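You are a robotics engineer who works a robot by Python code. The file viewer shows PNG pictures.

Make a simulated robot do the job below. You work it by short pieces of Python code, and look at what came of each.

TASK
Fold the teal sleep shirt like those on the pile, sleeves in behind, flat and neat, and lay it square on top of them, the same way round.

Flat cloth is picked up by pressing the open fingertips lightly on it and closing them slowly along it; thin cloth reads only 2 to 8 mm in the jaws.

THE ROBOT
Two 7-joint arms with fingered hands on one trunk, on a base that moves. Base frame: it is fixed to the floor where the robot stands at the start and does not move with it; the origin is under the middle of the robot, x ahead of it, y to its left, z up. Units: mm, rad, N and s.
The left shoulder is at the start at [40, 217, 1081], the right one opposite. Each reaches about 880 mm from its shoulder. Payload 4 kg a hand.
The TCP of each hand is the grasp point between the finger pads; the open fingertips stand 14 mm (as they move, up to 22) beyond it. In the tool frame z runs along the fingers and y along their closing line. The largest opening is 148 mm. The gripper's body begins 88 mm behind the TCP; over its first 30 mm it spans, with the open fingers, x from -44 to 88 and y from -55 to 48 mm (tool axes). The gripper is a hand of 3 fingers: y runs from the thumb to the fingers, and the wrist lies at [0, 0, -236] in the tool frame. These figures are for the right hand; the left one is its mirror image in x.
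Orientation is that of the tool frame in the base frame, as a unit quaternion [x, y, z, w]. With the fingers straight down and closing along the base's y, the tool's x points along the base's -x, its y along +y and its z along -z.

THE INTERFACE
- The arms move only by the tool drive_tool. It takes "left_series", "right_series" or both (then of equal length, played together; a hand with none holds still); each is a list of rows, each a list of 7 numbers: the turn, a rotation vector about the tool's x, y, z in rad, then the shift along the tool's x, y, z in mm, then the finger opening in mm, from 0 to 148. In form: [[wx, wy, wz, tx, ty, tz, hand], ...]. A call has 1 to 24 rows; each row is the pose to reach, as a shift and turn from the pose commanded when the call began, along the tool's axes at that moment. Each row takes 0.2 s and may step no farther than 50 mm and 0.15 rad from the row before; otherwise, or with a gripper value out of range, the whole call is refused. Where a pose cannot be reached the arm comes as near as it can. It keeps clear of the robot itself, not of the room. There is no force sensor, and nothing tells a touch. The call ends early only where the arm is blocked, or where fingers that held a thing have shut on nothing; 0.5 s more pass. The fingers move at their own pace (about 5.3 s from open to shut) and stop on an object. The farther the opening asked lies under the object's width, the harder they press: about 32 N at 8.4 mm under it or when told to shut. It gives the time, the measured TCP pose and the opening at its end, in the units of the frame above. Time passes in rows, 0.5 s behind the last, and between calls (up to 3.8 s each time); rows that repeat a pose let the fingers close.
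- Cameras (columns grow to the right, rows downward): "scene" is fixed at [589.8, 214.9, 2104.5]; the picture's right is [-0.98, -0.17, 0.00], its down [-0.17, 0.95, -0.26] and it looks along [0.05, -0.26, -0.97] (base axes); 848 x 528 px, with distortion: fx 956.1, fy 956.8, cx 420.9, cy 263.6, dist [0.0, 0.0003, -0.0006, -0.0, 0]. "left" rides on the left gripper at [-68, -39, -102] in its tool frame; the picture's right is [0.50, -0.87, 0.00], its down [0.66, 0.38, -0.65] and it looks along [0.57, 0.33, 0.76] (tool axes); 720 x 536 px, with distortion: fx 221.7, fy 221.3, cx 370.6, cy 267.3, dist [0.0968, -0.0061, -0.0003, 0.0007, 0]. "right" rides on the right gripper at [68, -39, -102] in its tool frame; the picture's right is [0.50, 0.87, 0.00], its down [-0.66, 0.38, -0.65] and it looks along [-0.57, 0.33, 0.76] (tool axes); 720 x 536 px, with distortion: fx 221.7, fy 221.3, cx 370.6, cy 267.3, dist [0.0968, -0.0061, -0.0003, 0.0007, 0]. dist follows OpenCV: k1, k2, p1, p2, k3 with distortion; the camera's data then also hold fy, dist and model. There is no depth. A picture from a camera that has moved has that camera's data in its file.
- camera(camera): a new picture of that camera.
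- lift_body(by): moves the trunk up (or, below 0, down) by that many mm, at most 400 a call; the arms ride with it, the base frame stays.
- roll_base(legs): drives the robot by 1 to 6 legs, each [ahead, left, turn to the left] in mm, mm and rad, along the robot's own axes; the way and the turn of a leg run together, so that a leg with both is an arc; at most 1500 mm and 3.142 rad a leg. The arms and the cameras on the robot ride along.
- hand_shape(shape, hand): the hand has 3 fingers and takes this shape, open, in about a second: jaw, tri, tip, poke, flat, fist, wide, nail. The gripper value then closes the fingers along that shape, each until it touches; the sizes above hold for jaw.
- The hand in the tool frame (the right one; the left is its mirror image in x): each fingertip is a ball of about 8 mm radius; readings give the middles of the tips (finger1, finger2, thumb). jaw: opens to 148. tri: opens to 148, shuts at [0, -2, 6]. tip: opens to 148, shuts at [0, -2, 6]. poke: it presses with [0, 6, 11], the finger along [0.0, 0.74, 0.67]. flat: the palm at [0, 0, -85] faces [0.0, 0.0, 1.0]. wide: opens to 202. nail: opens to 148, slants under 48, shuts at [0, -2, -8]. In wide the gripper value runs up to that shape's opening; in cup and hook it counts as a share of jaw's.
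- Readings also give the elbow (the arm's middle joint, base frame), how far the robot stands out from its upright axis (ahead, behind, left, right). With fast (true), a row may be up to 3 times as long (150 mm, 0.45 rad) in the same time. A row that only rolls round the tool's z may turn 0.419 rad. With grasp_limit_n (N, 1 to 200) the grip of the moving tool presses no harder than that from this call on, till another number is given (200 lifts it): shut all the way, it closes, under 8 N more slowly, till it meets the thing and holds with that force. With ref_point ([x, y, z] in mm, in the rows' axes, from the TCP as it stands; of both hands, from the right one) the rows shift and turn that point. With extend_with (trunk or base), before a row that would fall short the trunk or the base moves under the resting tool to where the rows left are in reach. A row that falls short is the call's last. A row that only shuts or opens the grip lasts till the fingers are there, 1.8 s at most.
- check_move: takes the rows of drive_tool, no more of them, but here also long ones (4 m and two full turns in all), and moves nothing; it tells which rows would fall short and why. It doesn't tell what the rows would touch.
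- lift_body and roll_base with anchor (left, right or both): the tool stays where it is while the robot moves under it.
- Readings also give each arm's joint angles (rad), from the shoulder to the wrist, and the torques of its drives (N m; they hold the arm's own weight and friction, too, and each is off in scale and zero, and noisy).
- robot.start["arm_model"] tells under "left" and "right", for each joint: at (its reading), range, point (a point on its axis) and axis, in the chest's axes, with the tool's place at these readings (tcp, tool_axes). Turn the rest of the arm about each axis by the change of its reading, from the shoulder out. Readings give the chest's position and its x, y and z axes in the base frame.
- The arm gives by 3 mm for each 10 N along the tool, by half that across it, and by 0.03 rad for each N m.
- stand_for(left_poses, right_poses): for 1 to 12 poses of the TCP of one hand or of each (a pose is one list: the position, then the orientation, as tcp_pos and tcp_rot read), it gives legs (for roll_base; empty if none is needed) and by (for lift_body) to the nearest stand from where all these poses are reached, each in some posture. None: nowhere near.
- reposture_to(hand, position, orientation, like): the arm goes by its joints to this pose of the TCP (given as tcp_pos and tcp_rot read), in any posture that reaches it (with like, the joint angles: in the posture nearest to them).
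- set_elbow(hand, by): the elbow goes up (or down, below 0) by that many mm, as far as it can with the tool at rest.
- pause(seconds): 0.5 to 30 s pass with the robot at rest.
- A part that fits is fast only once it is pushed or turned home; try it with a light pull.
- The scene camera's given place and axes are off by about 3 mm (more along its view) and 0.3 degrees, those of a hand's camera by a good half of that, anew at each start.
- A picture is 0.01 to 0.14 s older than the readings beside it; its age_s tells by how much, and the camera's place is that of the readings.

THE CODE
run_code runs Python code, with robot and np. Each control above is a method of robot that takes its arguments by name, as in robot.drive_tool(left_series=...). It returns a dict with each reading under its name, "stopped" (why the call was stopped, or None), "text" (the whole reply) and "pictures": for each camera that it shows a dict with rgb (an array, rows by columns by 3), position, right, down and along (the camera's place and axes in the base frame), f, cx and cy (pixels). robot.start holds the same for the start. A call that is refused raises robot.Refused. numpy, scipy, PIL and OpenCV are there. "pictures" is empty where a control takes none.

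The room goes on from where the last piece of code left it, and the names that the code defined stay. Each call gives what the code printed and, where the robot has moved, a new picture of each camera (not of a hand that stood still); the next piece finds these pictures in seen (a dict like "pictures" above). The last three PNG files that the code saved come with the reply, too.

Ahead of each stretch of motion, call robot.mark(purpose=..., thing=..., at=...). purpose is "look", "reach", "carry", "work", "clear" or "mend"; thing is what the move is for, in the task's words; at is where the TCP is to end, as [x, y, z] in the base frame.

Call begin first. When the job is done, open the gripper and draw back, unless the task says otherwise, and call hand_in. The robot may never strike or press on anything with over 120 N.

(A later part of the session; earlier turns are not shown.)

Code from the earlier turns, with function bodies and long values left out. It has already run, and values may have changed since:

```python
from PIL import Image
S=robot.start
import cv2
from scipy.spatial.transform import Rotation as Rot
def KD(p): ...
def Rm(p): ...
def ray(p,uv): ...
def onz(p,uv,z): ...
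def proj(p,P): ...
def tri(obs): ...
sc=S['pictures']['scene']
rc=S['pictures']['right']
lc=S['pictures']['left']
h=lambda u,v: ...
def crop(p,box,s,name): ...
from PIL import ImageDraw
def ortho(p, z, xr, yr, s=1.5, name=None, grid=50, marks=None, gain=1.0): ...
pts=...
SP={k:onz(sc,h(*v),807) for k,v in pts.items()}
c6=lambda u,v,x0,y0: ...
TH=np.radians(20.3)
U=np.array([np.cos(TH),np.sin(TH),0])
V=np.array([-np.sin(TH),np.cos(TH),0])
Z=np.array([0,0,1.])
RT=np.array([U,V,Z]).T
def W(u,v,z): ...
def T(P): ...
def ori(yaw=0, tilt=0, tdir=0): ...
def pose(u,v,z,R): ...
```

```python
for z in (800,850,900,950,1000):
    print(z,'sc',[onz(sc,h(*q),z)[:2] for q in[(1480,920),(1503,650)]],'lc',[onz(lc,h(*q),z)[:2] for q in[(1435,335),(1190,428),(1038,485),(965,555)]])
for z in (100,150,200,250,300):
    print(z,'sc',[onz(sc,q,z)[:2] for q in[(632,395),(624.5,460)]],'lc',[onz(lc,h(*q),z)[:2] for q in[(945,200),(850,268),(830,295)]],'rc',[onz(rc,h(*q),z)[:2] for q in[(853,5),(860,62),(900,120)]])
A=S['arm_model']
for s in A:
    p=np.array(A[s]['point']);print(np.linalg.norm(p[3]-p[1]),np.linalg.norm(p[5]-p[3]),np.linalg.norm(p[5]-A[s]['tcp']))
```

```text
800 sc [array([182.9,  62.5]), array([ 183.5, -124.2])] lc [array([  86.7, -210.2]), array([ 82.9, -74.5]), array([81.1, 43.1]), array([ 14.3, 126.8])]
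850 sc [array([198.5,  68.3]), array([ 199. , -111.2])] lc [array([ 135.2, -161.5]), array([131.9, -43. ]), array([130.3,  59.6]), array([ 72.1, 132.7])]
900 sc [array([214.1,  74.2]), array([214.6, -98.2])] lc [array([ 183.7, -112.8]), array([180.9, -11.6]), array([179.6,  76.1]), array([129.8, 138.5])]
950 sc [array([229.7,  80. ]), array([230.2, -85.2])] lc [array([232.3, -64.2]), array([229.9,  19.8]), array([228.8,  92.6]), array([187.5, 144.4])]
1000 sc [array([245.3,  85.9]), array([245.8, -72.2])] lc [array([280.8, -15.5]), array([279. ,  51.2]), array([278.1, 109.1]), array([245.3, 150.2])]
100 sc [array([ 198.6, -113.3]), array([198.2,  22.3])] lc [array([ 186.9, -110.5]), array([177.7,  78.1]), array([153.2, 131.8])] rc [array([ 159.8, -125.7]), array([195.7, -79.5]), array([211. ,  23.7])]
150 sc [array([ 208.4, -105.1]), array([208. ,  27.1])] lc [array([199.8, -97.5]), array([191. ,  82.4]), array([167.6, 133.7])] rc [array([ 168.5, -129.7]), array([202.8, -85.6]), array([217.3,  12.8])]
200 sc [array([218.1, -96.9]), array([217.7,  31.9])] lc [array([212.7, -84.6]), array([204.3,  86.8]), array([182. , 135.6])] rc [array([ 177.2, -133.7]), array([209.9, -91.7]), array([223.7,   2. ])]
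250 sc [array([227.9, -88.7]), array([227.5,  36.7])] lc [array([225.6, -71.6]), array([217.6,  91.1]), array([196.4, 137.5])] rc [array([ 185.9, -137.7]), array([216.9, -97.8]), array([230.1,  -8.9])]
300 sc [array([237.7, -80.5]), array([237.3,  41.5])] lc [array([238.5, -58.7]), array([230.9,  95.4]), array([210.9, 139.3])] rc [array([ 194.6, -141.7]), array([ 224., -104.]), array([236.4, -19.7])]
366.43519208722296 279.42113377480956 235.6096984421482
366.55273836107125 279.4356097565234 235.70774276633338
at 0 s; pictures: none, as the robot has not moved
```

```python
last=S
def legs_to(u,v,hd):
    x,y,h0=last['robot x, y, heading'];d=W(u,v,0)[:2]-[x,y];th=hd-h0
    a=-(h0+th/2);R2=np.array([[np.cos(a),-np.sin(a)],[np.sin(a),np.cos(a)]])
    l=R2@d/np.sinc(th/2/np.pi);return [[float(l[0]),float(l[1]),float(th)]]
def show(r):
    print('stopped',r['stopped'],'t',r['t'],'base',T(list(r['robot x, y, heading'][:2])+[0])[:2],round(np.degrees(r['robot x, y, heading'][2]),1),'chest z',r['chest position'][2])
    for s in('left','right'):
        print(s,'tcp',T(r[s+'_tcp_pos']),'gap',r[s+'_finger_gap'],'tips',r[s+'_fingertips'],'\n   q',r[s+'_joint angles'],'tq',r[s+'_joint torques'],'elbow',T(r[s+'_elbow']))
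L=legs_to(35,-352,TH);print(L)
robot.mark(purpose='reach',thing='teal sleep shirt',at=list(map(float,W(455,-525,1089))))
last=robot.roll_base(legs=L);show(last)
```

```text
[[100.02641783788529, -339.5502140269171, 0.3563018381548489]]
stopped None t 2.8 base [  40.7 -345.5] 20.3 chest z 1080.0
left tcp [ 440.6 -135.1 1091.2] gap 148.0 tips [[-71.0, 41.4, 6.6], [70.4, 40.3, 6.8], [-0.3, -82.2, 6.0]] 
   q [2.152, 0.763, -1.531, 1.878, -1.89, 2.339, -1.234] tq [19.77, -2.94, 8.03, -2.18, 0.17, 0.09, -0.22] elbow [ 315.9  101.7 1238. ]
right tcp [ 457.7 -519.8 1088.8] gap 148.0 tips [[70.8, 40.9, 6.1], [-70.6, 41.2, 6.1], [0.5, -82.9, 6.0]] 
   q [2.037, 0.649, -1.398, 1.813, -2.018, 2.438, 1.913] tq [12.04, -4.88, 3.82, -0.69, -0.11, -0.14, -0.03] elbow [ 352.4 -759.4 1224. ]
at 3 s; pictures: scene, right, left
```

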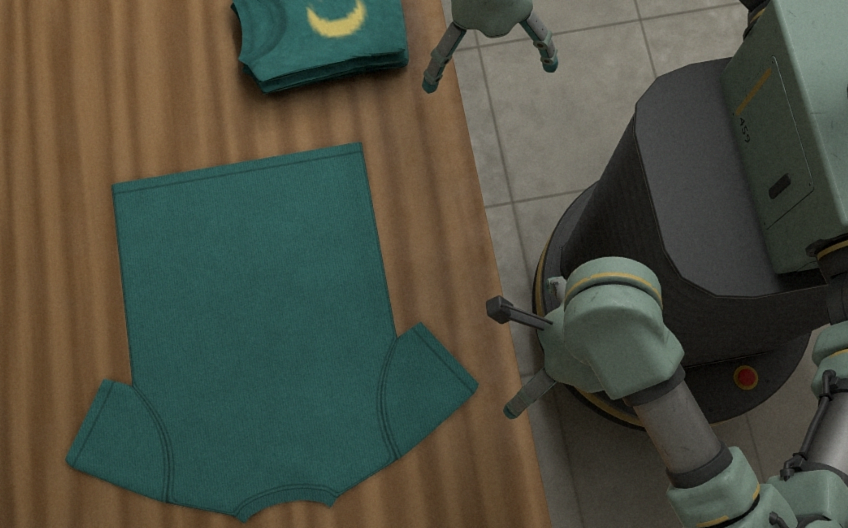

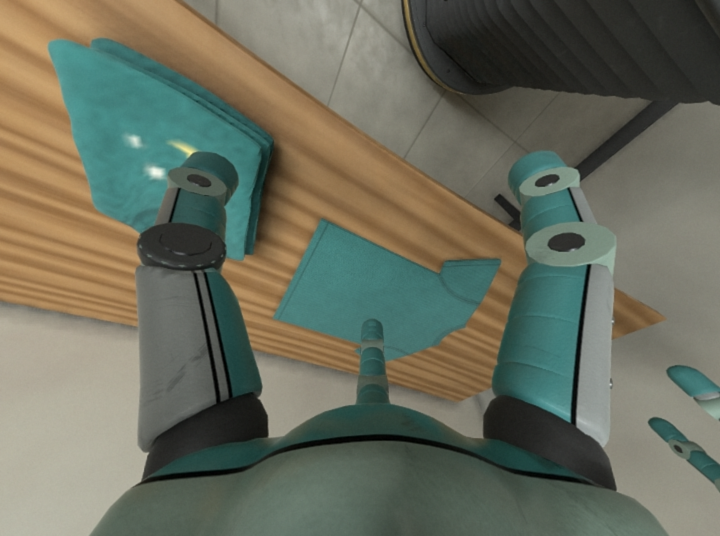

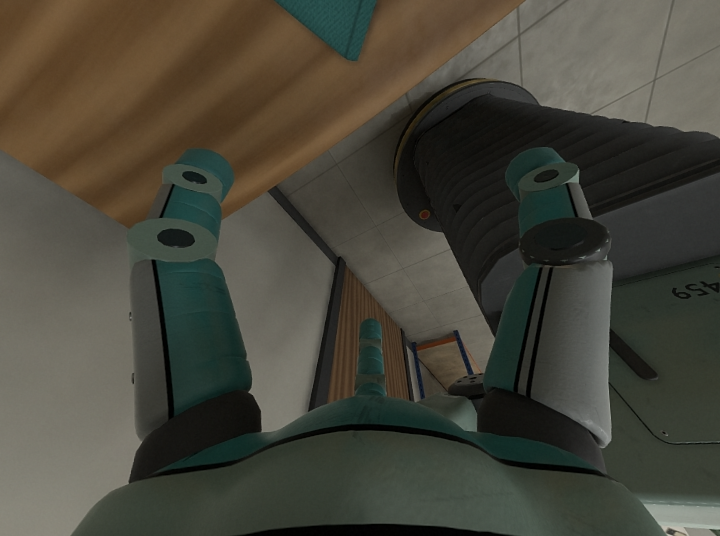

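```python
rc1=seen['right'];lc1=seen['left'];sc1=seen['scene']
def orthoT(p,z,ur,vr,s=1.5,name=None,grid=50,marks=None,gain=1.0):
    q=dict(p);q['position']=T(p['position'])
    for k in('right','down','along'):q[k]=T(p[k])
    return ortho(q,z,ur,vr,s,name,grid,marks,gain)
crop(rc1,(30,20,300,280),4,'a.png')
a=orthoT(rc1,851,(480,830),(-900,-600),2.2);b=orthoT(rc,851,(480,830),(-900,-600),2.2);c=orthoT(sc1,851,(480,830),(-900,-600),2.2,gain=1.4)
def cat(ims,name):
    I=Image.new('RGB',(sum(i.width for i in ims),max(i.height for i in ims)));x=0
    for i in ims:I.paste(i,(x,0));x+=i.width
    I.save(name)
cat([a,b,c],'b.png')
crop(rc1,(260,200,520,380),5,'c.png')
```

```text
at 3 s; pictures: a.png, b.png, c.png
```

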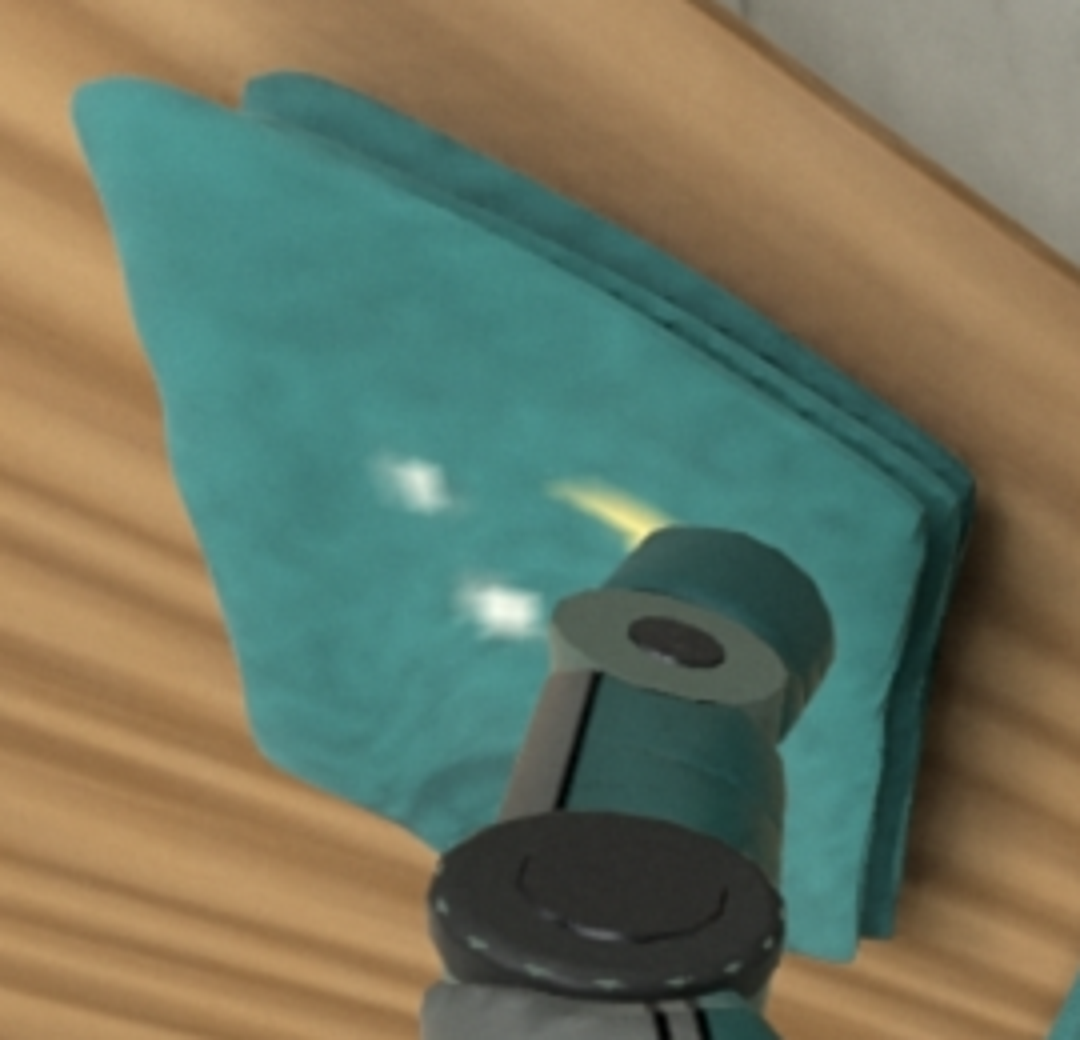

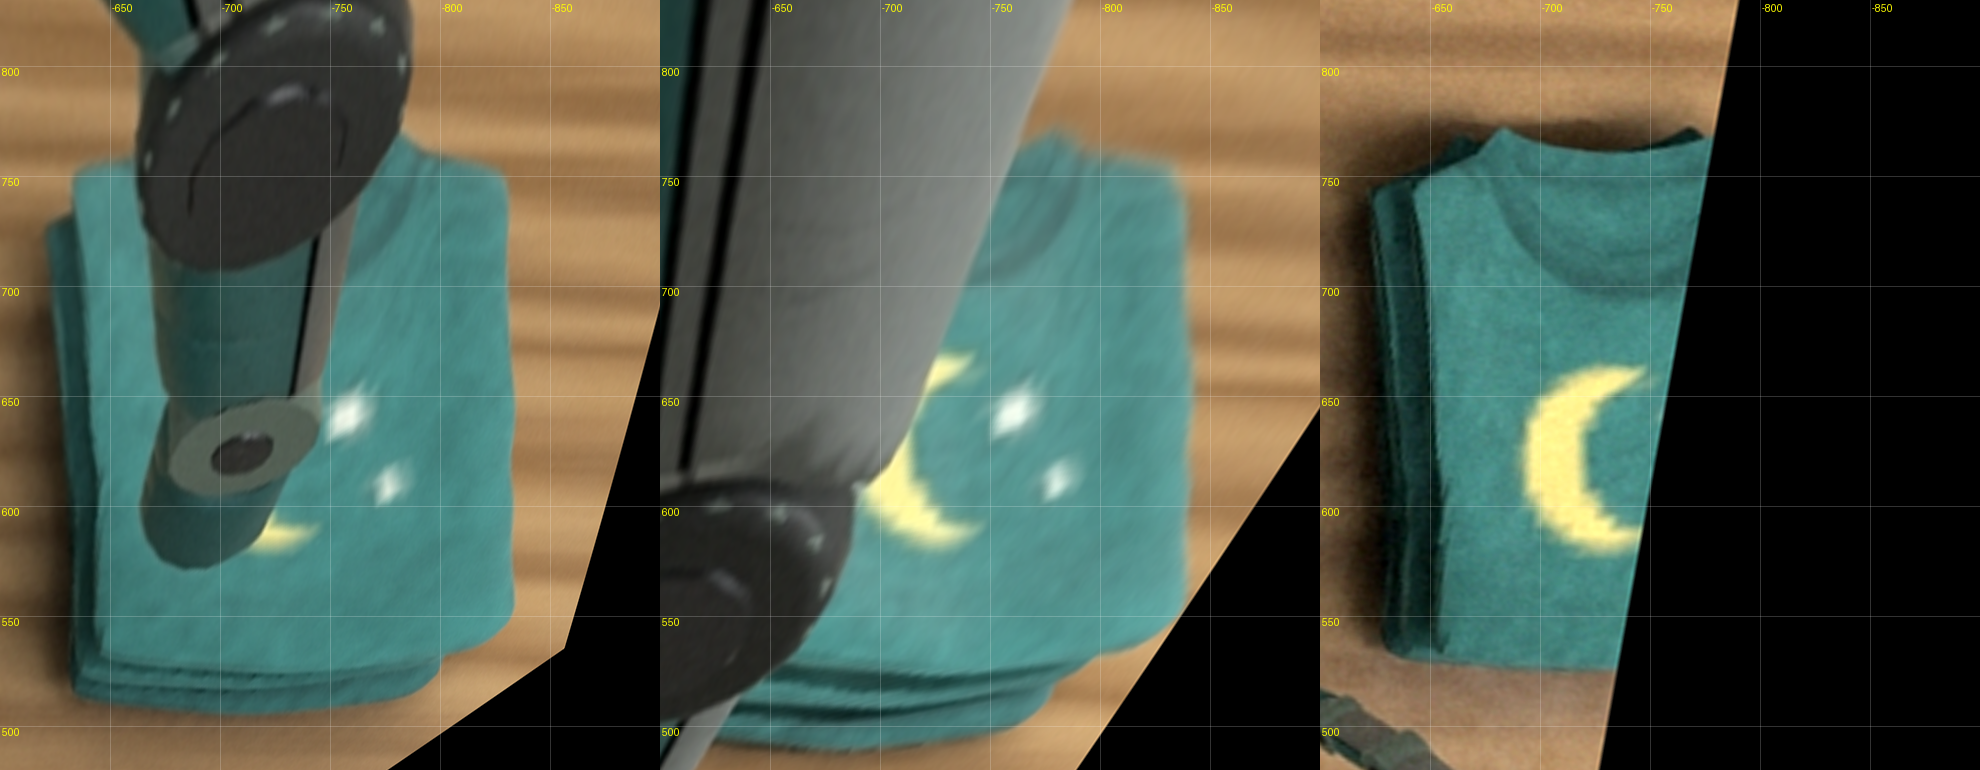

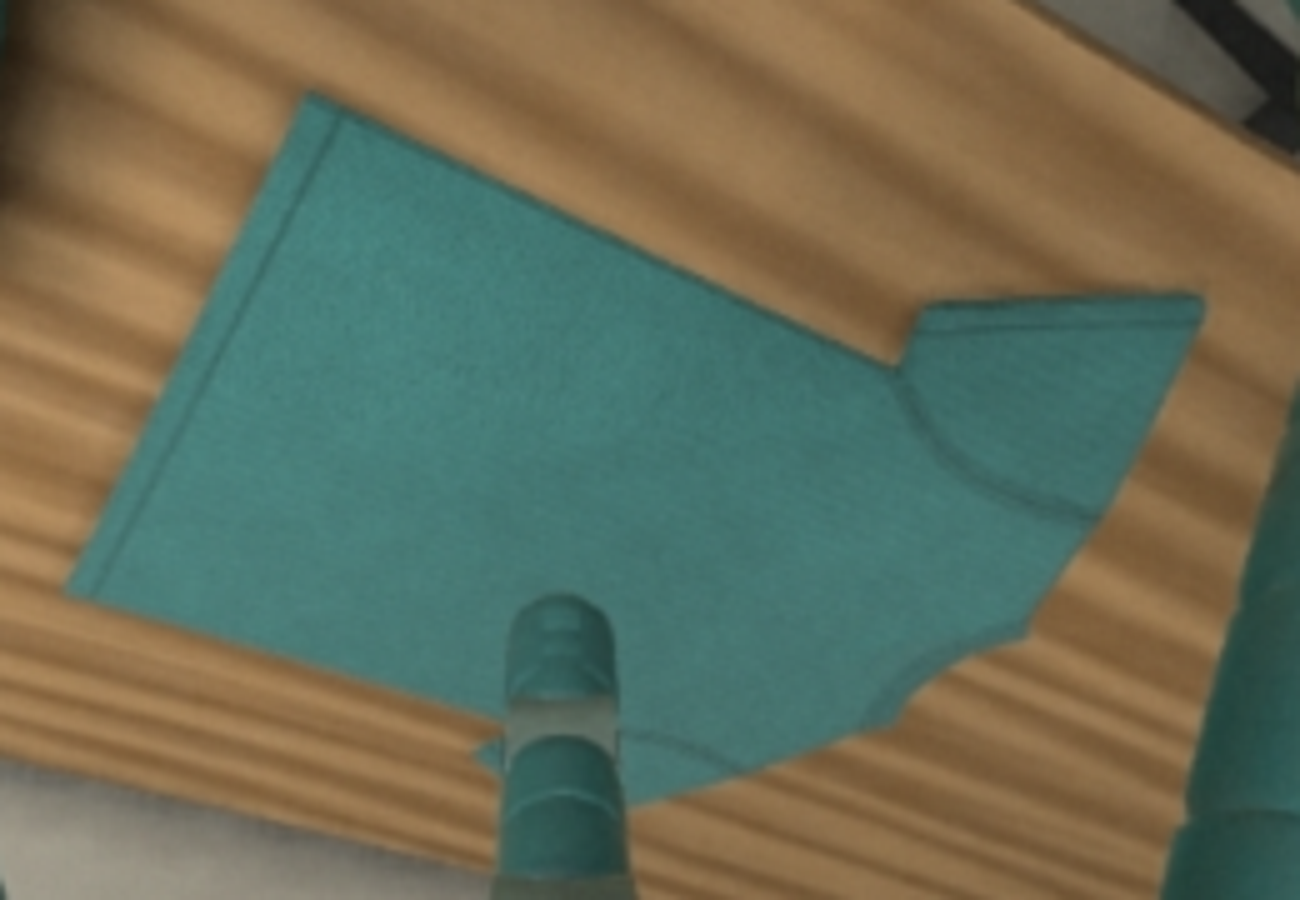

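```python
from scipy.spatial.transform import Slerp
cmd={}
def sync(hands=('left','right')):
    for s in hands:
        g=cmd[s][2] if s in cmd else last[s+'_finger_gap']
        cmd[s]=(T(last[s+'_tcp_pos']),Rot.from_quat(last[s+'_tcp_rot']),g)
sync()
def rows_of(s,path):
    p0,R0,_=cmd[s];out=[]
    for p,R,g in path:
        out.append([*map(float,(R0.inv()*R).as_rotvec()),*map(float,R0.inv().apply(RT@(np.array(p,float)-p0))),float(g)])
    return out
def ease(n): 
    t=np.arange(1,n+1)/n;return 0.35*t+0.65*(t*t*(3-2*t))
def line(a,b,n,g=None,e=True):
    sl=Slerp([0,1],Rot.concatenate([a[1],b[1]]));ts=ease(n) if e else np.arange(1,n+1)/n
    return [(np.array(a[0],float)*(1-t)+np.array(b[0],float)*t,sl(min(t,1)),(a[2]+(b[2]-a[2])*(i+1)/n) if g is None else g) for i,t in enumerate(ts)]
def check(left=None,right=None):
    kw={}
    if left:kw['left_series']=rows_of('left',left)
    if right:kw['right_series']=rows_of('right',right)
    r=robot.check_move(**kw);print(r['text']);return r
def go(left=None,right=None,quiet=False,**kw):
    global last
    if left:kw['left_series']=rows_of('left',left)
    if right:kw['right_series']=rows_of('right',right)
    last=robot.drive_tool(**kw)
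    if left:cmd['left']=(np.array(left[-1][0],float),left[-1][1],left[-1][2])
    if right:cmd['right']=(np.array(right[-1][0],float),right[-1][1],right[-1][2])
    if not quiet or last['stopped']:
        show(last)
        for s in cmd:print(s,'meas-cmd',T(last[s+'_tcp_pos'])-cmd[s][0],'rot err',round((cmd[s][1].inv()*Rot.from_quat(last[s+'_tcp_rot'])).magnitude(),3))
    if last['stopped']:print(last['text'])
    return last
Lp=line(cmd['left'],((549,-214,872),ori(62),52),18);Rp=line(cmd['right'],((615,-500,872),ori(30),52),18)
check(Lp,Rp)
robot.mark(purpose='reach',thing='near sleeve and near hem corner of the shirt',at=list(map(float,W(615,-500,828))))
go(Lp,Rp)
```

```text
every row is in reach
left fingertips at the last pose, as now bent (base frame): [[557.0, 66.0, 867.0], [538.0, -75.0, 867.0], [669.0, -21.0, 868.0]]
right fingertips at the last pose, as now bent (base frame): [[672.0, -284.0, 867.0], [763.0, -175.0, 867.0], [812.0, -308.0, 868.0]]
stopped None t 7.6 base [  40.6 -345.3] 20.3 chest z 1080.5
left tcp [ 548.3 -213.2  872.7] gap 52.0 tips [[-29.1, 16.8, 6.3], [29.2, 17.0, 6.0], [0.0, -33.9, 6.5]] 
   q [1.566, 0.531, -1.464, 1.712, -2.262, 2.059, -0.007] tq [26.64, -0.04, 9.81, 0.39, 0.16, 0.1, -0.22] elbow [ 409.2   31.  1083. ]
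right tcp [ 613.6 -499.   873.4] gap 51.1 tips [[29.4, 16.9, 6.0], [-28.7, 16.8, 6.3], [-0.7, -33.8, 6.5]] 
   q [1.641, 0.478, -1.588, 1.405, -2.15, 1.941, 1.346] tq [15.76, -2.74, 4.19, 0.81, -0.12, -0.06, -0.05] elbow [ 416.9 -703.3 1104. ]
left meas-cmd [-0.7  0.8  0.7] rot err 0.006
right meas-cmd [-1.4  1.   1.4] rot err 0.004
at 8 s; pictures: scene, right, left
```

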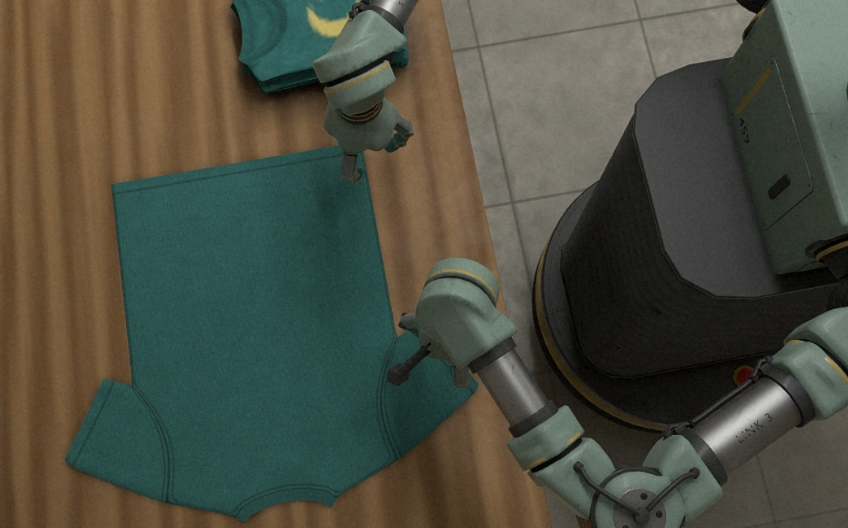

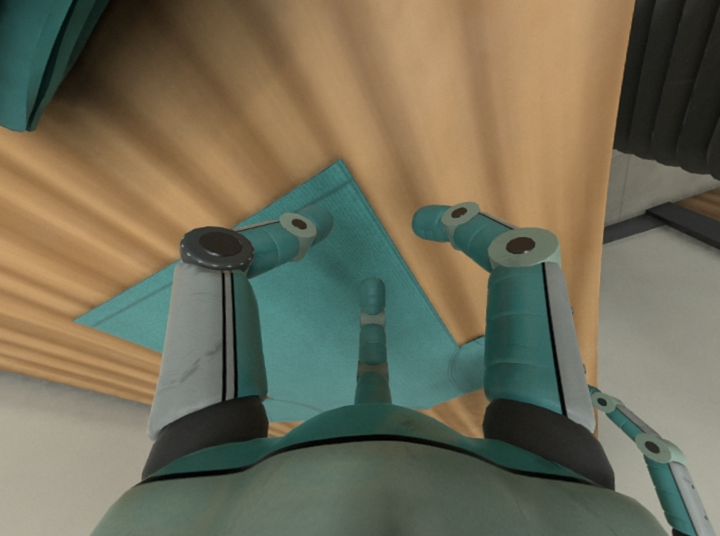

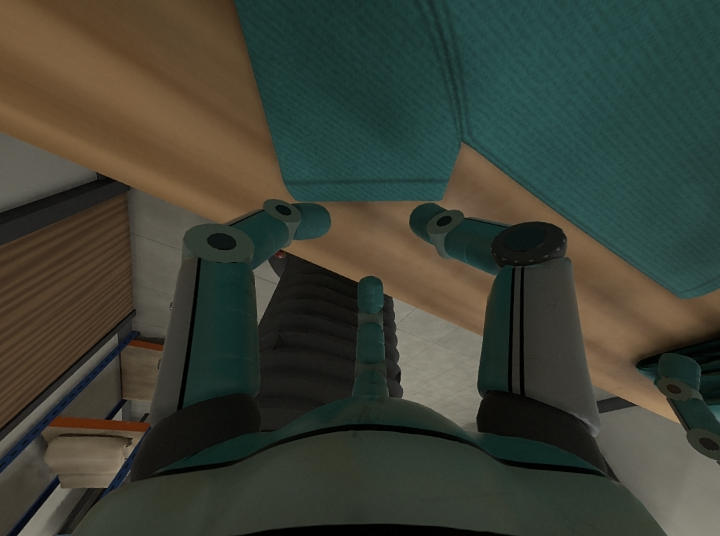

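```python
rc2=seen['right'];lc2=seen['left']
def patch(p,uv,r=20,s=8,gain=1.0):
    x0,y0=int(uv[0])-r,int(uv[1])-r
    im=Image.fromarray(np.clip(p['rgb']*gain,0,255).astype('u1')).crop((x0,y0,x0+2*r,y0+2*r)).resize((2*r*s,2*r*s),Image.BICUBIC)
    d=ImageDraw.Draw(im);u,v=(uv[0]-x0+.5)*s,(uv[1]-y0+.5)*s;d.line([u-8,v,u+8,v],fill='red');d.line([u,v-8,u,v+8],fill='red');return im
obs={'hem':[(rc2,(341,157.5)),(rc1,(321.3,217.5)),(rc,h(495,528)),(sc,h(723,285))],
'pit':[(lc2,(461.5,142)),(rc2,(459,345)),(rc1,(439,273.5)),(sc,h(794,674))],
'low':[(lc2,(442,200)),(rc1,(444.5,260)),(rc,h(748,535)),(sc,h(841,644))]}
ims=[]
for k,o in obs.items():
    X,e=tri(o);print(k,T(X),e);X,e=tri(o[:3]);print('   no scene',T(X),e)
    for z in (803,807,811):print('   ',z,[T(onz(p,uv,z))[:2] for p,uv in o])
    row=[patch(p,uv,gain=1.5 if p is lc2 else 1.1) for p,uv in o];ims.append(row)
I=Image.new('RGB',(1280,960))
for i,row in enumerate(ims):
    for j,m in enumerate(row):I.paste(m,(j*320,i*320))
I.save('a.png')
cat([orthoT(lc2,807,(450,750),(-400,-50),2,gain=1.6),orthoT(rc2,807,(450,750),(-700,-350),2)],'b.png')
```

```text
hem [ 616.2 -537.6  807.3] [1.7, 1.7, 3.5, 4.6]
   no scene [ 616.4 -536.2  805.2] [1.9, 0.4, 2.3]
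    803 [array([ 615.6, -537.3]), array([ 617.3, -536.2]), array([ 620.9, -536.4]), array([ 617.7, -544.1])]
    807 [array([ 614.6, -537.9]), array([ 615. , -536.4]), array([ 617.1, -534.2]), array([ 617.7, -542.5])]
    811 [array([ 613.6, -538.6]), array([ 612.6, -536.7]), array([ 613.3, -532. ]), array([ 617.8, -540.8])]
pit [ 615.  -246.   804.2] [3.5, 2.2, 2.9, 5.2]
   no scene [ 615.1 -242.7  802.5] [0.2, 2.0, 1.9]
    803 [array([ 615.2, -242.7]), array([ 613.4, -246.8]), array([ 616.6, -241.3]), array([ 616.4, -251.3])]
    807 [array([ 615.2, -241.1]), array([ 612.4, -254.2]), array([ 614.3, -244.6]), array([ 616.5, -250.5])]
    811 [array([ 615.1, -239.4]), array([ 611.5, -261.6]), array([ 612. , -247.9]), array([ 616.5, -249.7])]
low [ 579.8 -260.6  806.7] [1.9, 2.1, 3.1, 4.9]
   no scene [ 579.9 -258.6  805.6] [0.4, 2.0, 1.9]
    803 [array([ 579.6, -260.4]), array([ 579.3, -258.4]), array([ 584.2, -256.9]), array([ 580.7, -266.2])]
    807 [array([ 580.4, -258.3]), array([ 577.4, -261.5]), array([ 580.8, -257.6]), array([ 580.9, -265.4])]
    811 [array([ 581.2, -256.3]), array([ 575.4, -264.6]), array([ 577.4, -258.2]), array([ 581. , -264.6])]
at 8 s; pictures: a.png, b.png
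```

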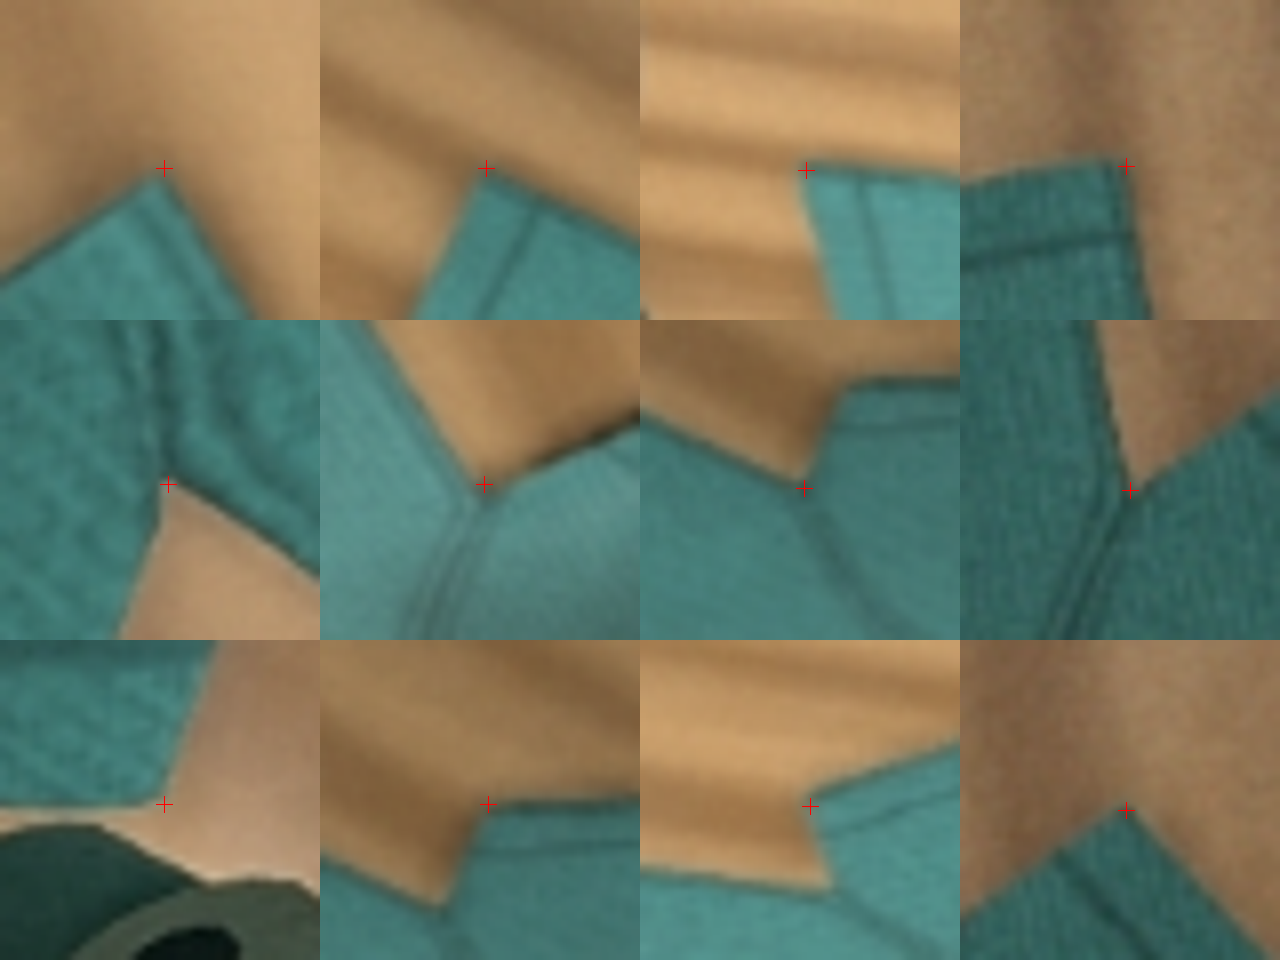

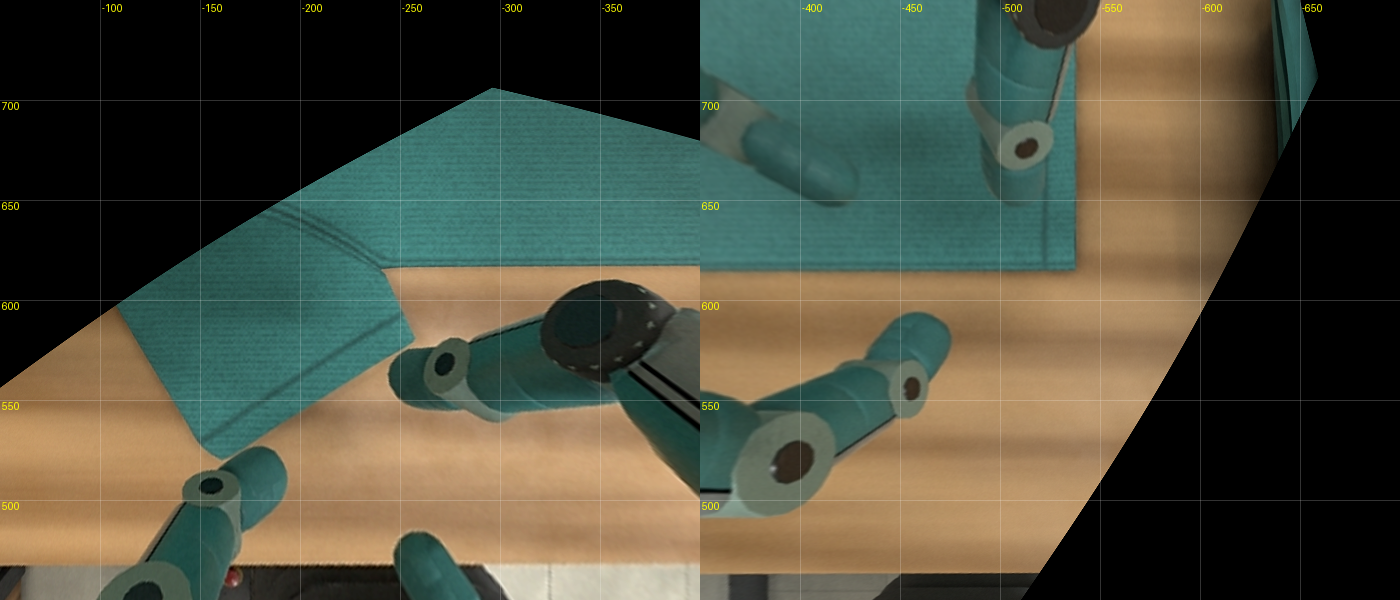

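```python
Lp=line(cmd['left'],((542,-204.5,815),ori(62),52),6);Rp=line(cmd['right'],((614,-495,815),ori(30),52),6)
go(Lp,Rp)
```

```text
stopped None t 9.2 base [  40.6 -345.3] 20.3 chest z 1080.5
left tcp [ 541.9 -204.1  816.8] gap 52.0 tips [[-29.1, 16.8, 6.3], [29.2, 17.0, 6.0], [0.0, -33.9, 6.5]] 
   q [1.457, 0.562, -1.485, 1.749, -2.313, 1.967, 0.042] tq [24.55, 0.46, 9.2, 0.5, -0.03, -0.07, -0.23] elbow [ 402.2   41.  1047. ]
right tcp [ 613.  -494.8  817.1] gap 51.3 tips [[29.4, 16.9, 6.0], [-28.7, 16.8, 6.3], [-0.7, -33.8, 6.5]] 
   q [1.534, 0.471, -1.59, 1.407, -2.19, 1.848, 1.4] tq [15.17, -2.35, 4.01, 1.32, -0.2, -0.17, -0.03] elbow [ 417.9 -700.5 1068. ]
left meas-cmd [-0.1  0.4  1.8] rot err 0.004
right meas-cmd [-1.   0.2  2.1] rot err 0.002
at 9 s; pictures: scene, right, left
```

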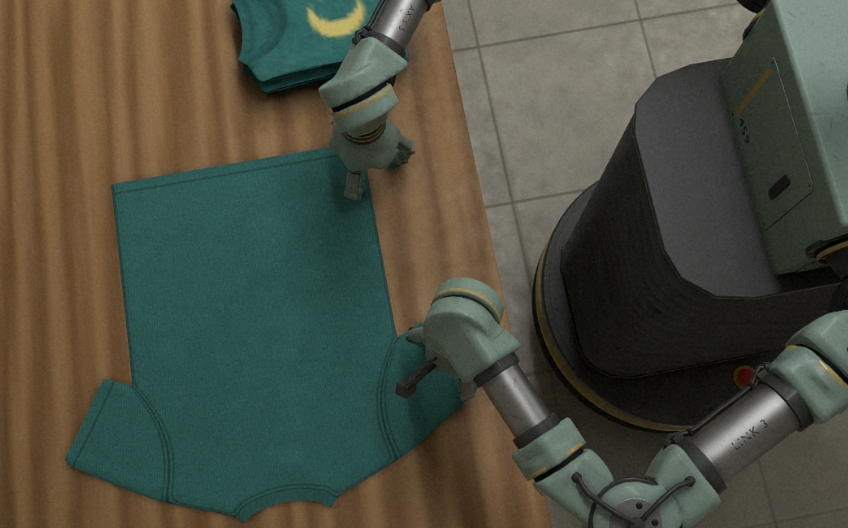

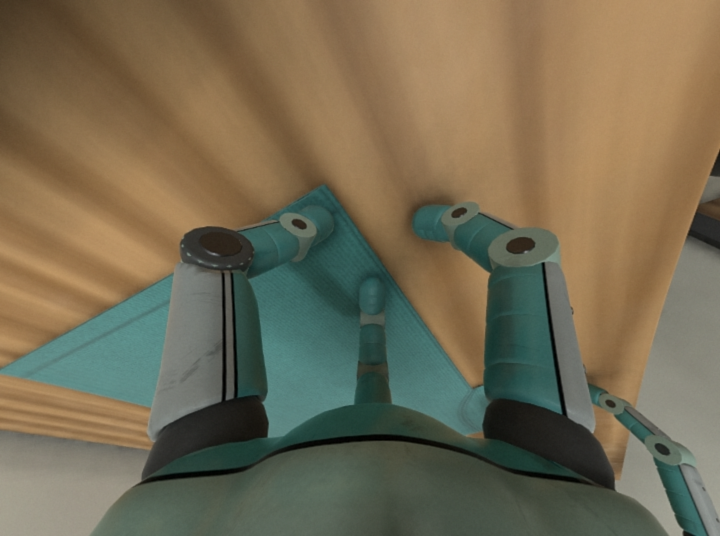

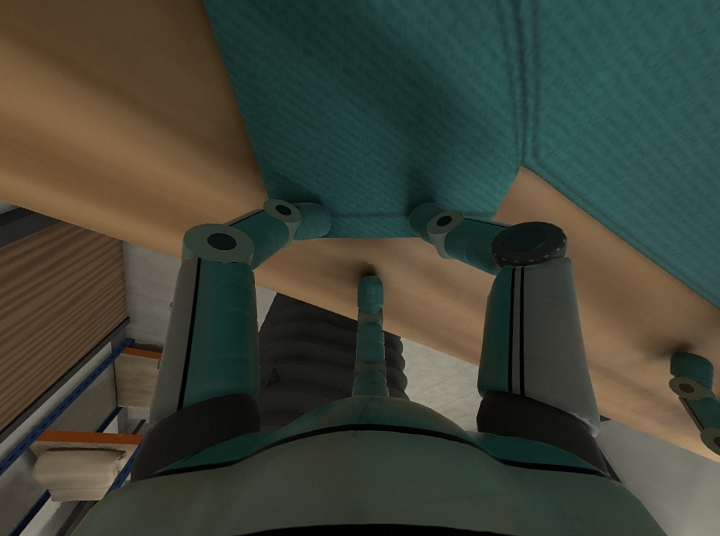

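```python
rc3=seen['right'];lc3=seen['left']
def ncc_z(p,q,ur,vr,zs,sig=6):
    out=[]
    for z in zs:
        a=np.array(orthoT(p,z,ur,vr,2,grid=0).convert('RGB'),float);b=np.array(orthoT(q,z,ur,vr,2,grid=0),float)
        f=lambda x:cv2.GaussianBlur(x,(0,0),1.2)-cv2.GaussianBlur(x,(0,0),sig)
        a=f(a).ravel();b=f(b).ravel();out.append(a@b/np.linalg.norm(a)/np.linalg.norm(b))
    i=int(np.argmax(out));return zs[i],round(out[i],3)
zs=np.arange(794,812,.5)
print('L seam',ncc_z(lc2,lc3,(605,640),(-260,-200),zs))
print('L edge',ncc_z(lc2,lc3,(605,630),(-340,-260),zs))
print('L cloth',ncc_z(lc2,lc3,(625,660),(-330,-260),zs))
print('L slv top',ncc_z(lc2,lc3,(545,585),(-150,-110),zs))
print('L table edge',ncc_z(lc2,lc3,(450,475),(-240,-215),zs))
print('R table edge',ncc_z(rc2,rc3,(445,480),(-500,-420),zs))
print('R hem',ncc_z(rc2,rc3,(740,860),(-550,-525),zs))
print('R corner',ncc_z(rc2,rc3,(605,622),(-545,-525),zs))
print('R wood',ncc_z(rc2,rc3,(480,580),(-550,-500),zs,14))
cat([orthoT(lc3,803,(450,750),(-400,-50),2,gain=1.6),orthoT(rc3,803,(450,750),(-700,-350),2)],'b.png')
```

```text
L seam (np.float64(802.5), np.float64(0.933))
L edge (np.float64(803.5), np.float64(0.968))
L cloth (np.float64(803.0), np.float64(0.216))
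L slv top (np.float64(799.0), np.float64(0.843))
L table edge (np.float64(797.0), np.float64(0.849))
R table edge (np.float64(795.0), np.float64(0.197))
R hem (np.float64(811.5), np.float64(0.354))
R corner (np.float64(800.5), np.float64(0.954))
R wood (np.float64(811.5), np.float64(-0.103))
at 9 s; pictures: b.png
```

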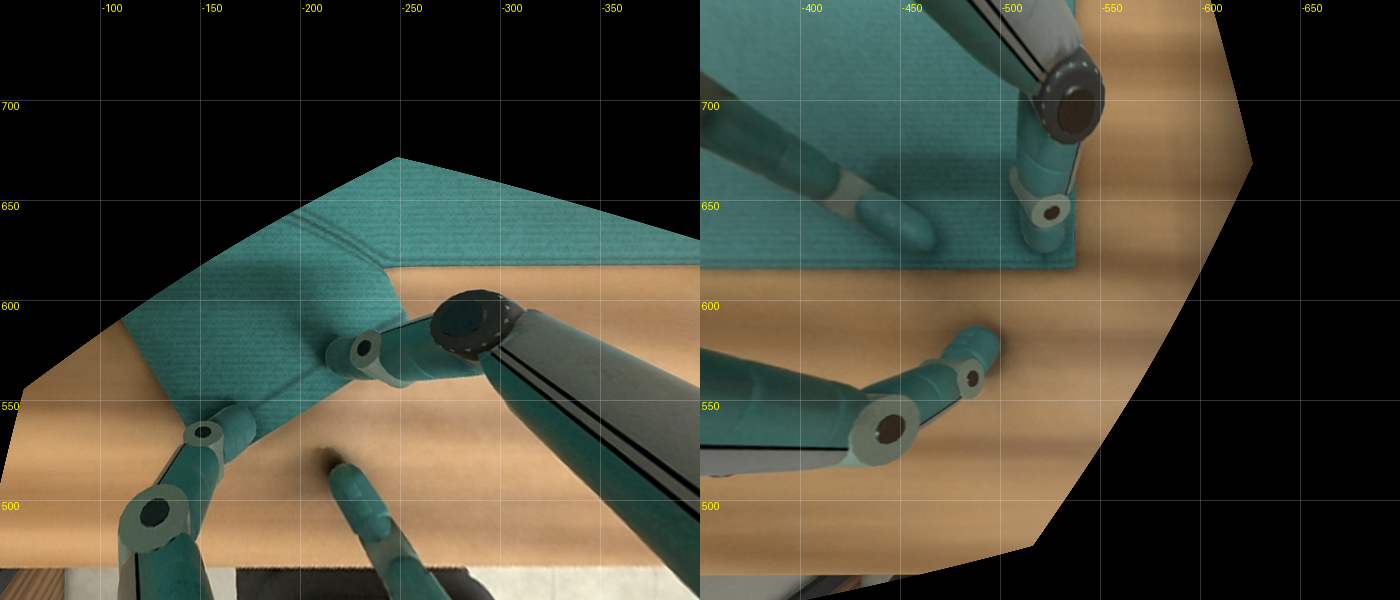

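```python
go([((542,-204.5,811.5),ori(62),52)],[((614,-495,811.5),ori(30),52)])
```

```text
stopped None t 9.9 base [  40.6 -345.4] 20.3 chest z 1080.6
left tcp [ 541.8 -203.9  815.9] gap 52.4 tips [[-29.1, 16.8, 6.3], [29.2, 17.0, 6.0], [0.0, -33.9, 6.5]] 
   q [1.454, 0.562, -1.485, 1.747, -2.318, 1.963, 0.042] tq [22.14, -0.31, 6.67, 0.06, 0.03, 0.09, -0.26] elbow [ 402.2   41.  1046. ]
right tcp [ 613.  -494.7  816.3] gap 51.7 tips [[29.4, 16.9, 6.0], [-28.7, 16.8, 6.3], [-0.7, -33.8, 6.5]] 
   q [1.531, 0.469, -1.588, 1.405, -2.192, 1.843, 1.401] tq [13.26, -3.61, 3.24, 0.6, -0.15, -0.12, -0.1] elbow [ 417.9 -700.5 1067. ]
left meas-cmd [-0.2  0.6  4.4] rot err 0.009
right meas-cmd [-1.   0.3  4.8] rot err 0.008
at 10 s; pictures: scene
```

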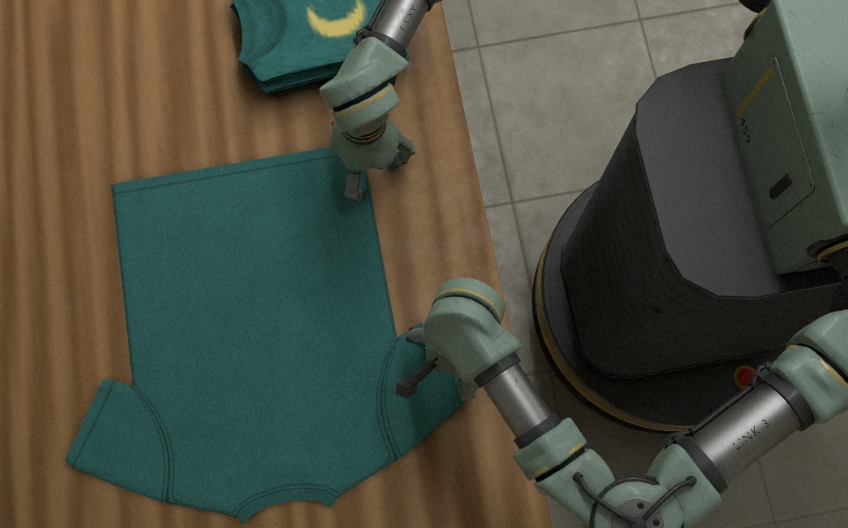

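```python
Lp=line(cmd['left'],((553,-197.6,813),ori(62),0),11,e=False);Rp=line(cmd['right'],((627,-478,813),ori(30),0),11,e=False)
Lp+=Lp[-1:];Rp+=Rp[-1:]
go(Lp,Rp)
def pinchpics(name='a.png',hands=('left','right')):
    ims=[]
    for s in hands:
        p=robot.camera(camera=s)['pictures'][s]
        im=Image.fromarray(np.clip(p['rgb']*(1.7 if s=='left' else 1.15),0,255).astype('u1')).crop((230,120,510,380)).resize((840,780),Image.BICUBIC);ims.append(im)
    cat(ims,name)
pinchpics()
```

```text
stopped None t 12.9 base [  40.6 -345.3] 20.3 chest z 1080.5
left tcp [ 552.2 -196.7  814.3] gap 11.0 tips [[-4.6, 1.0, 1.2], [4.9, 1.8, 0.9], [-0.9, -7.1, 2.3]] 
   q [1.459, 0.565, -1.492, 1.705, -2.307, 1.953, 0.003] tq [25.8, 0.11, 9.62, 0.68, 0.08, 0.02, -0.25] elbow [ 401.6   42.3 1047. ]
right tcp [ 625.5 -477.9  814.3] gap 11.3 tips [[4.0, -0.8, 0.3], [-3.4, 2.2, 2.4], [0.0, -8.5, 2.5]] 
   q [1.531, 0.408, -1.592, 1.321, -2.187, 1.843, 1.381] tq [15.72, -3.22, 4.19, 0.95, -0.17, -0.15, -0.06] elbow [ 425.9 -678.9 1067. ]
left meas-cmd [-0.8  0.9  1.3] rot err 0.004
right meas-cmd [-1.5  0.1  1.3] rot err 0.003
at 13 s; pictures: scene, right, left, a.png
```

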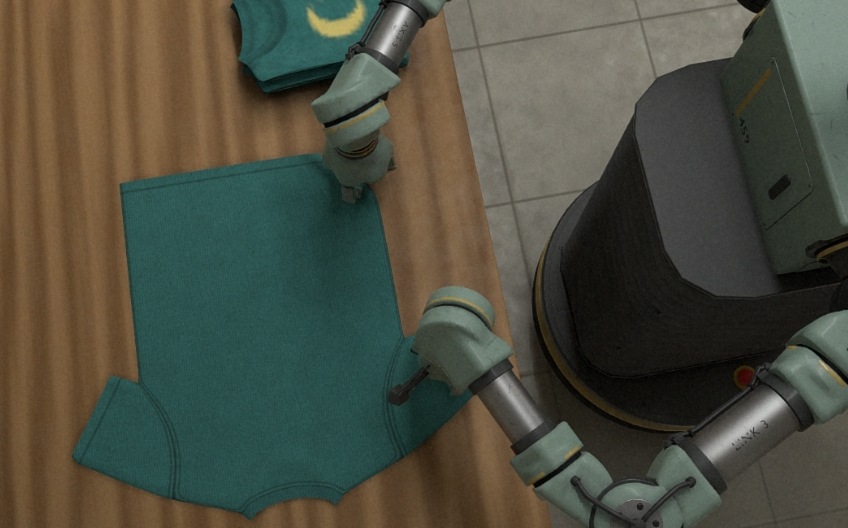

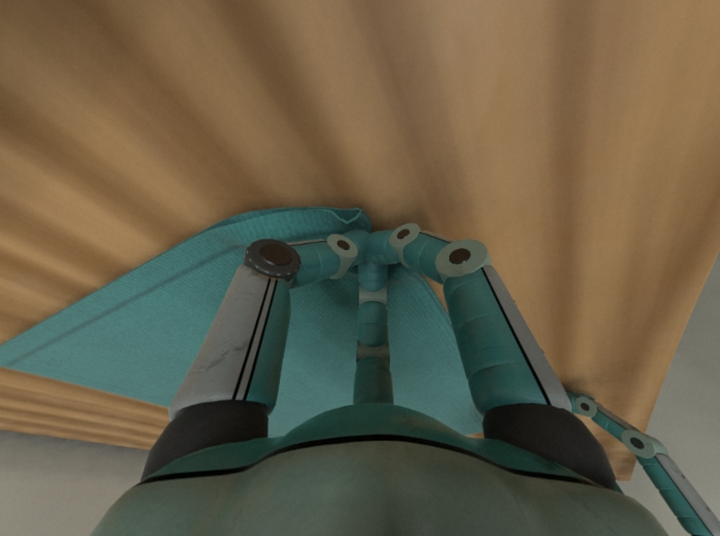

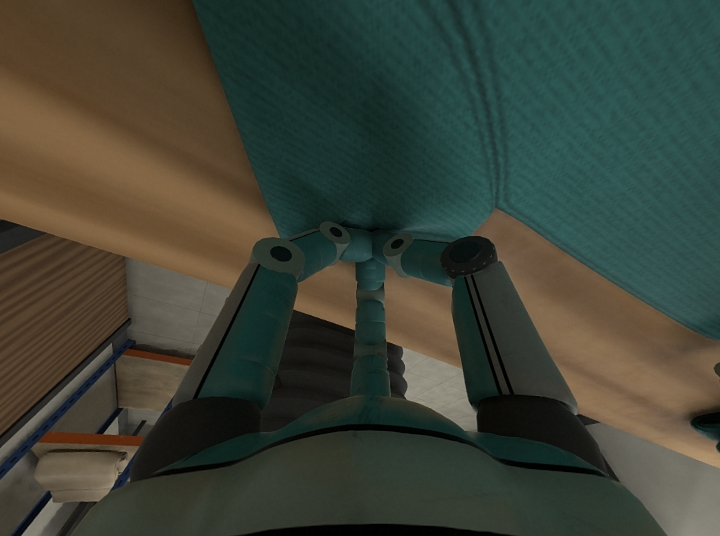

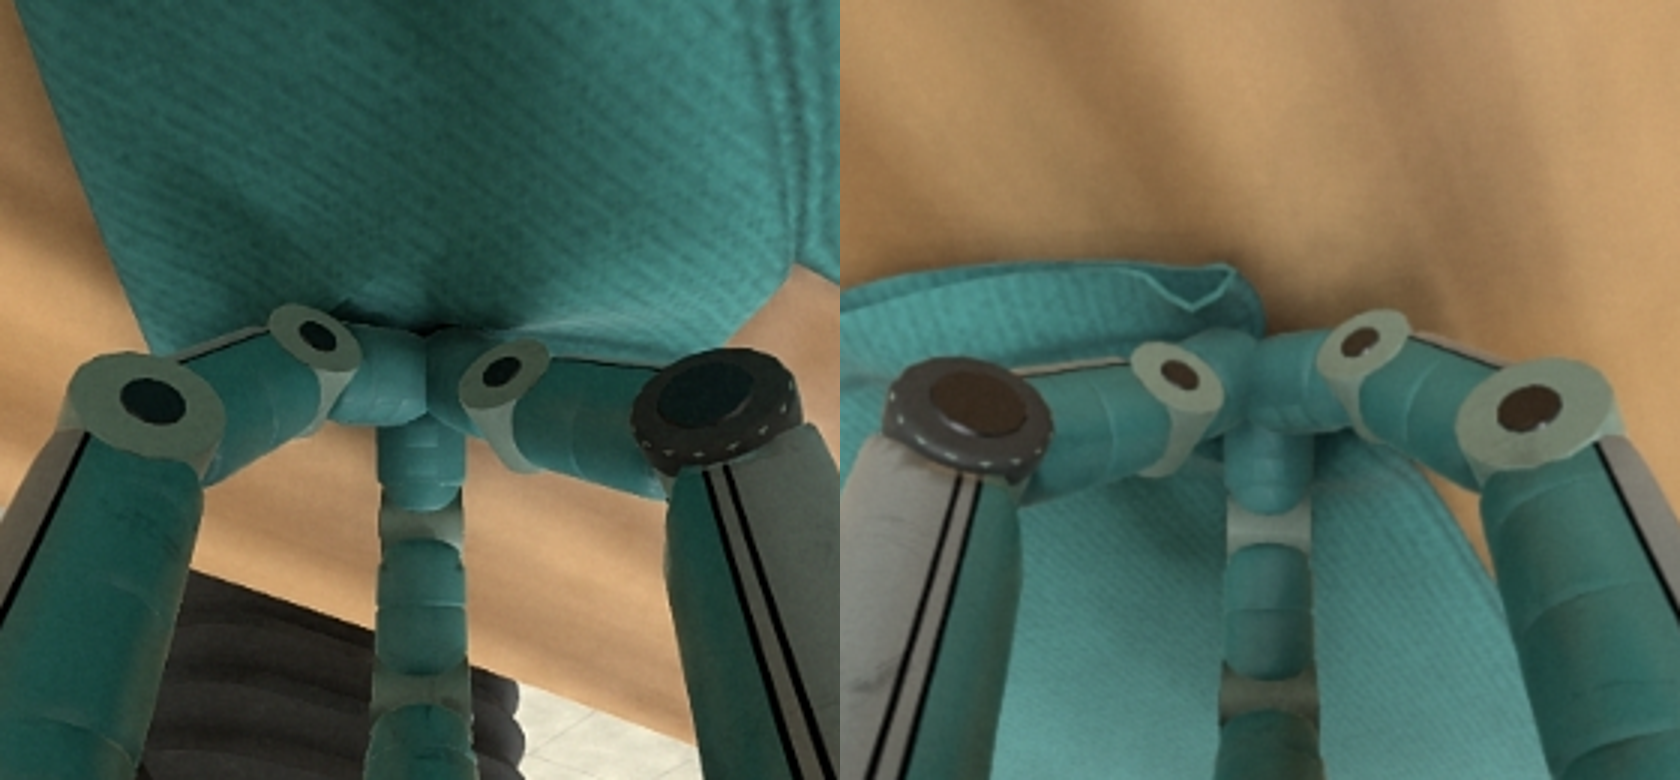

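```python
def cr(p,box,s,gain=1.0):
    im=Image.fromarray(np.clip(p['rgb']*gain,0,255).astype('u1')).crop(box);return im.resize((int(im.width*s),int(im.height*s)),Image.BICUBIC)
cat([cr(seen['right'],(200,180,460,330),6,1.2)],'a.png')
cat([cr(seen['left'],(620,300,720,480),5,2.2),cr(seen['right'],(520,340,680,500),5,1.3)],'b.png')
orthoT(seen['scene'],802,(430,1130),(-620,20),2,'c.png',gain=1.5)
```

```text
at 13 s; pictures: a.png, b.png, c.png
```

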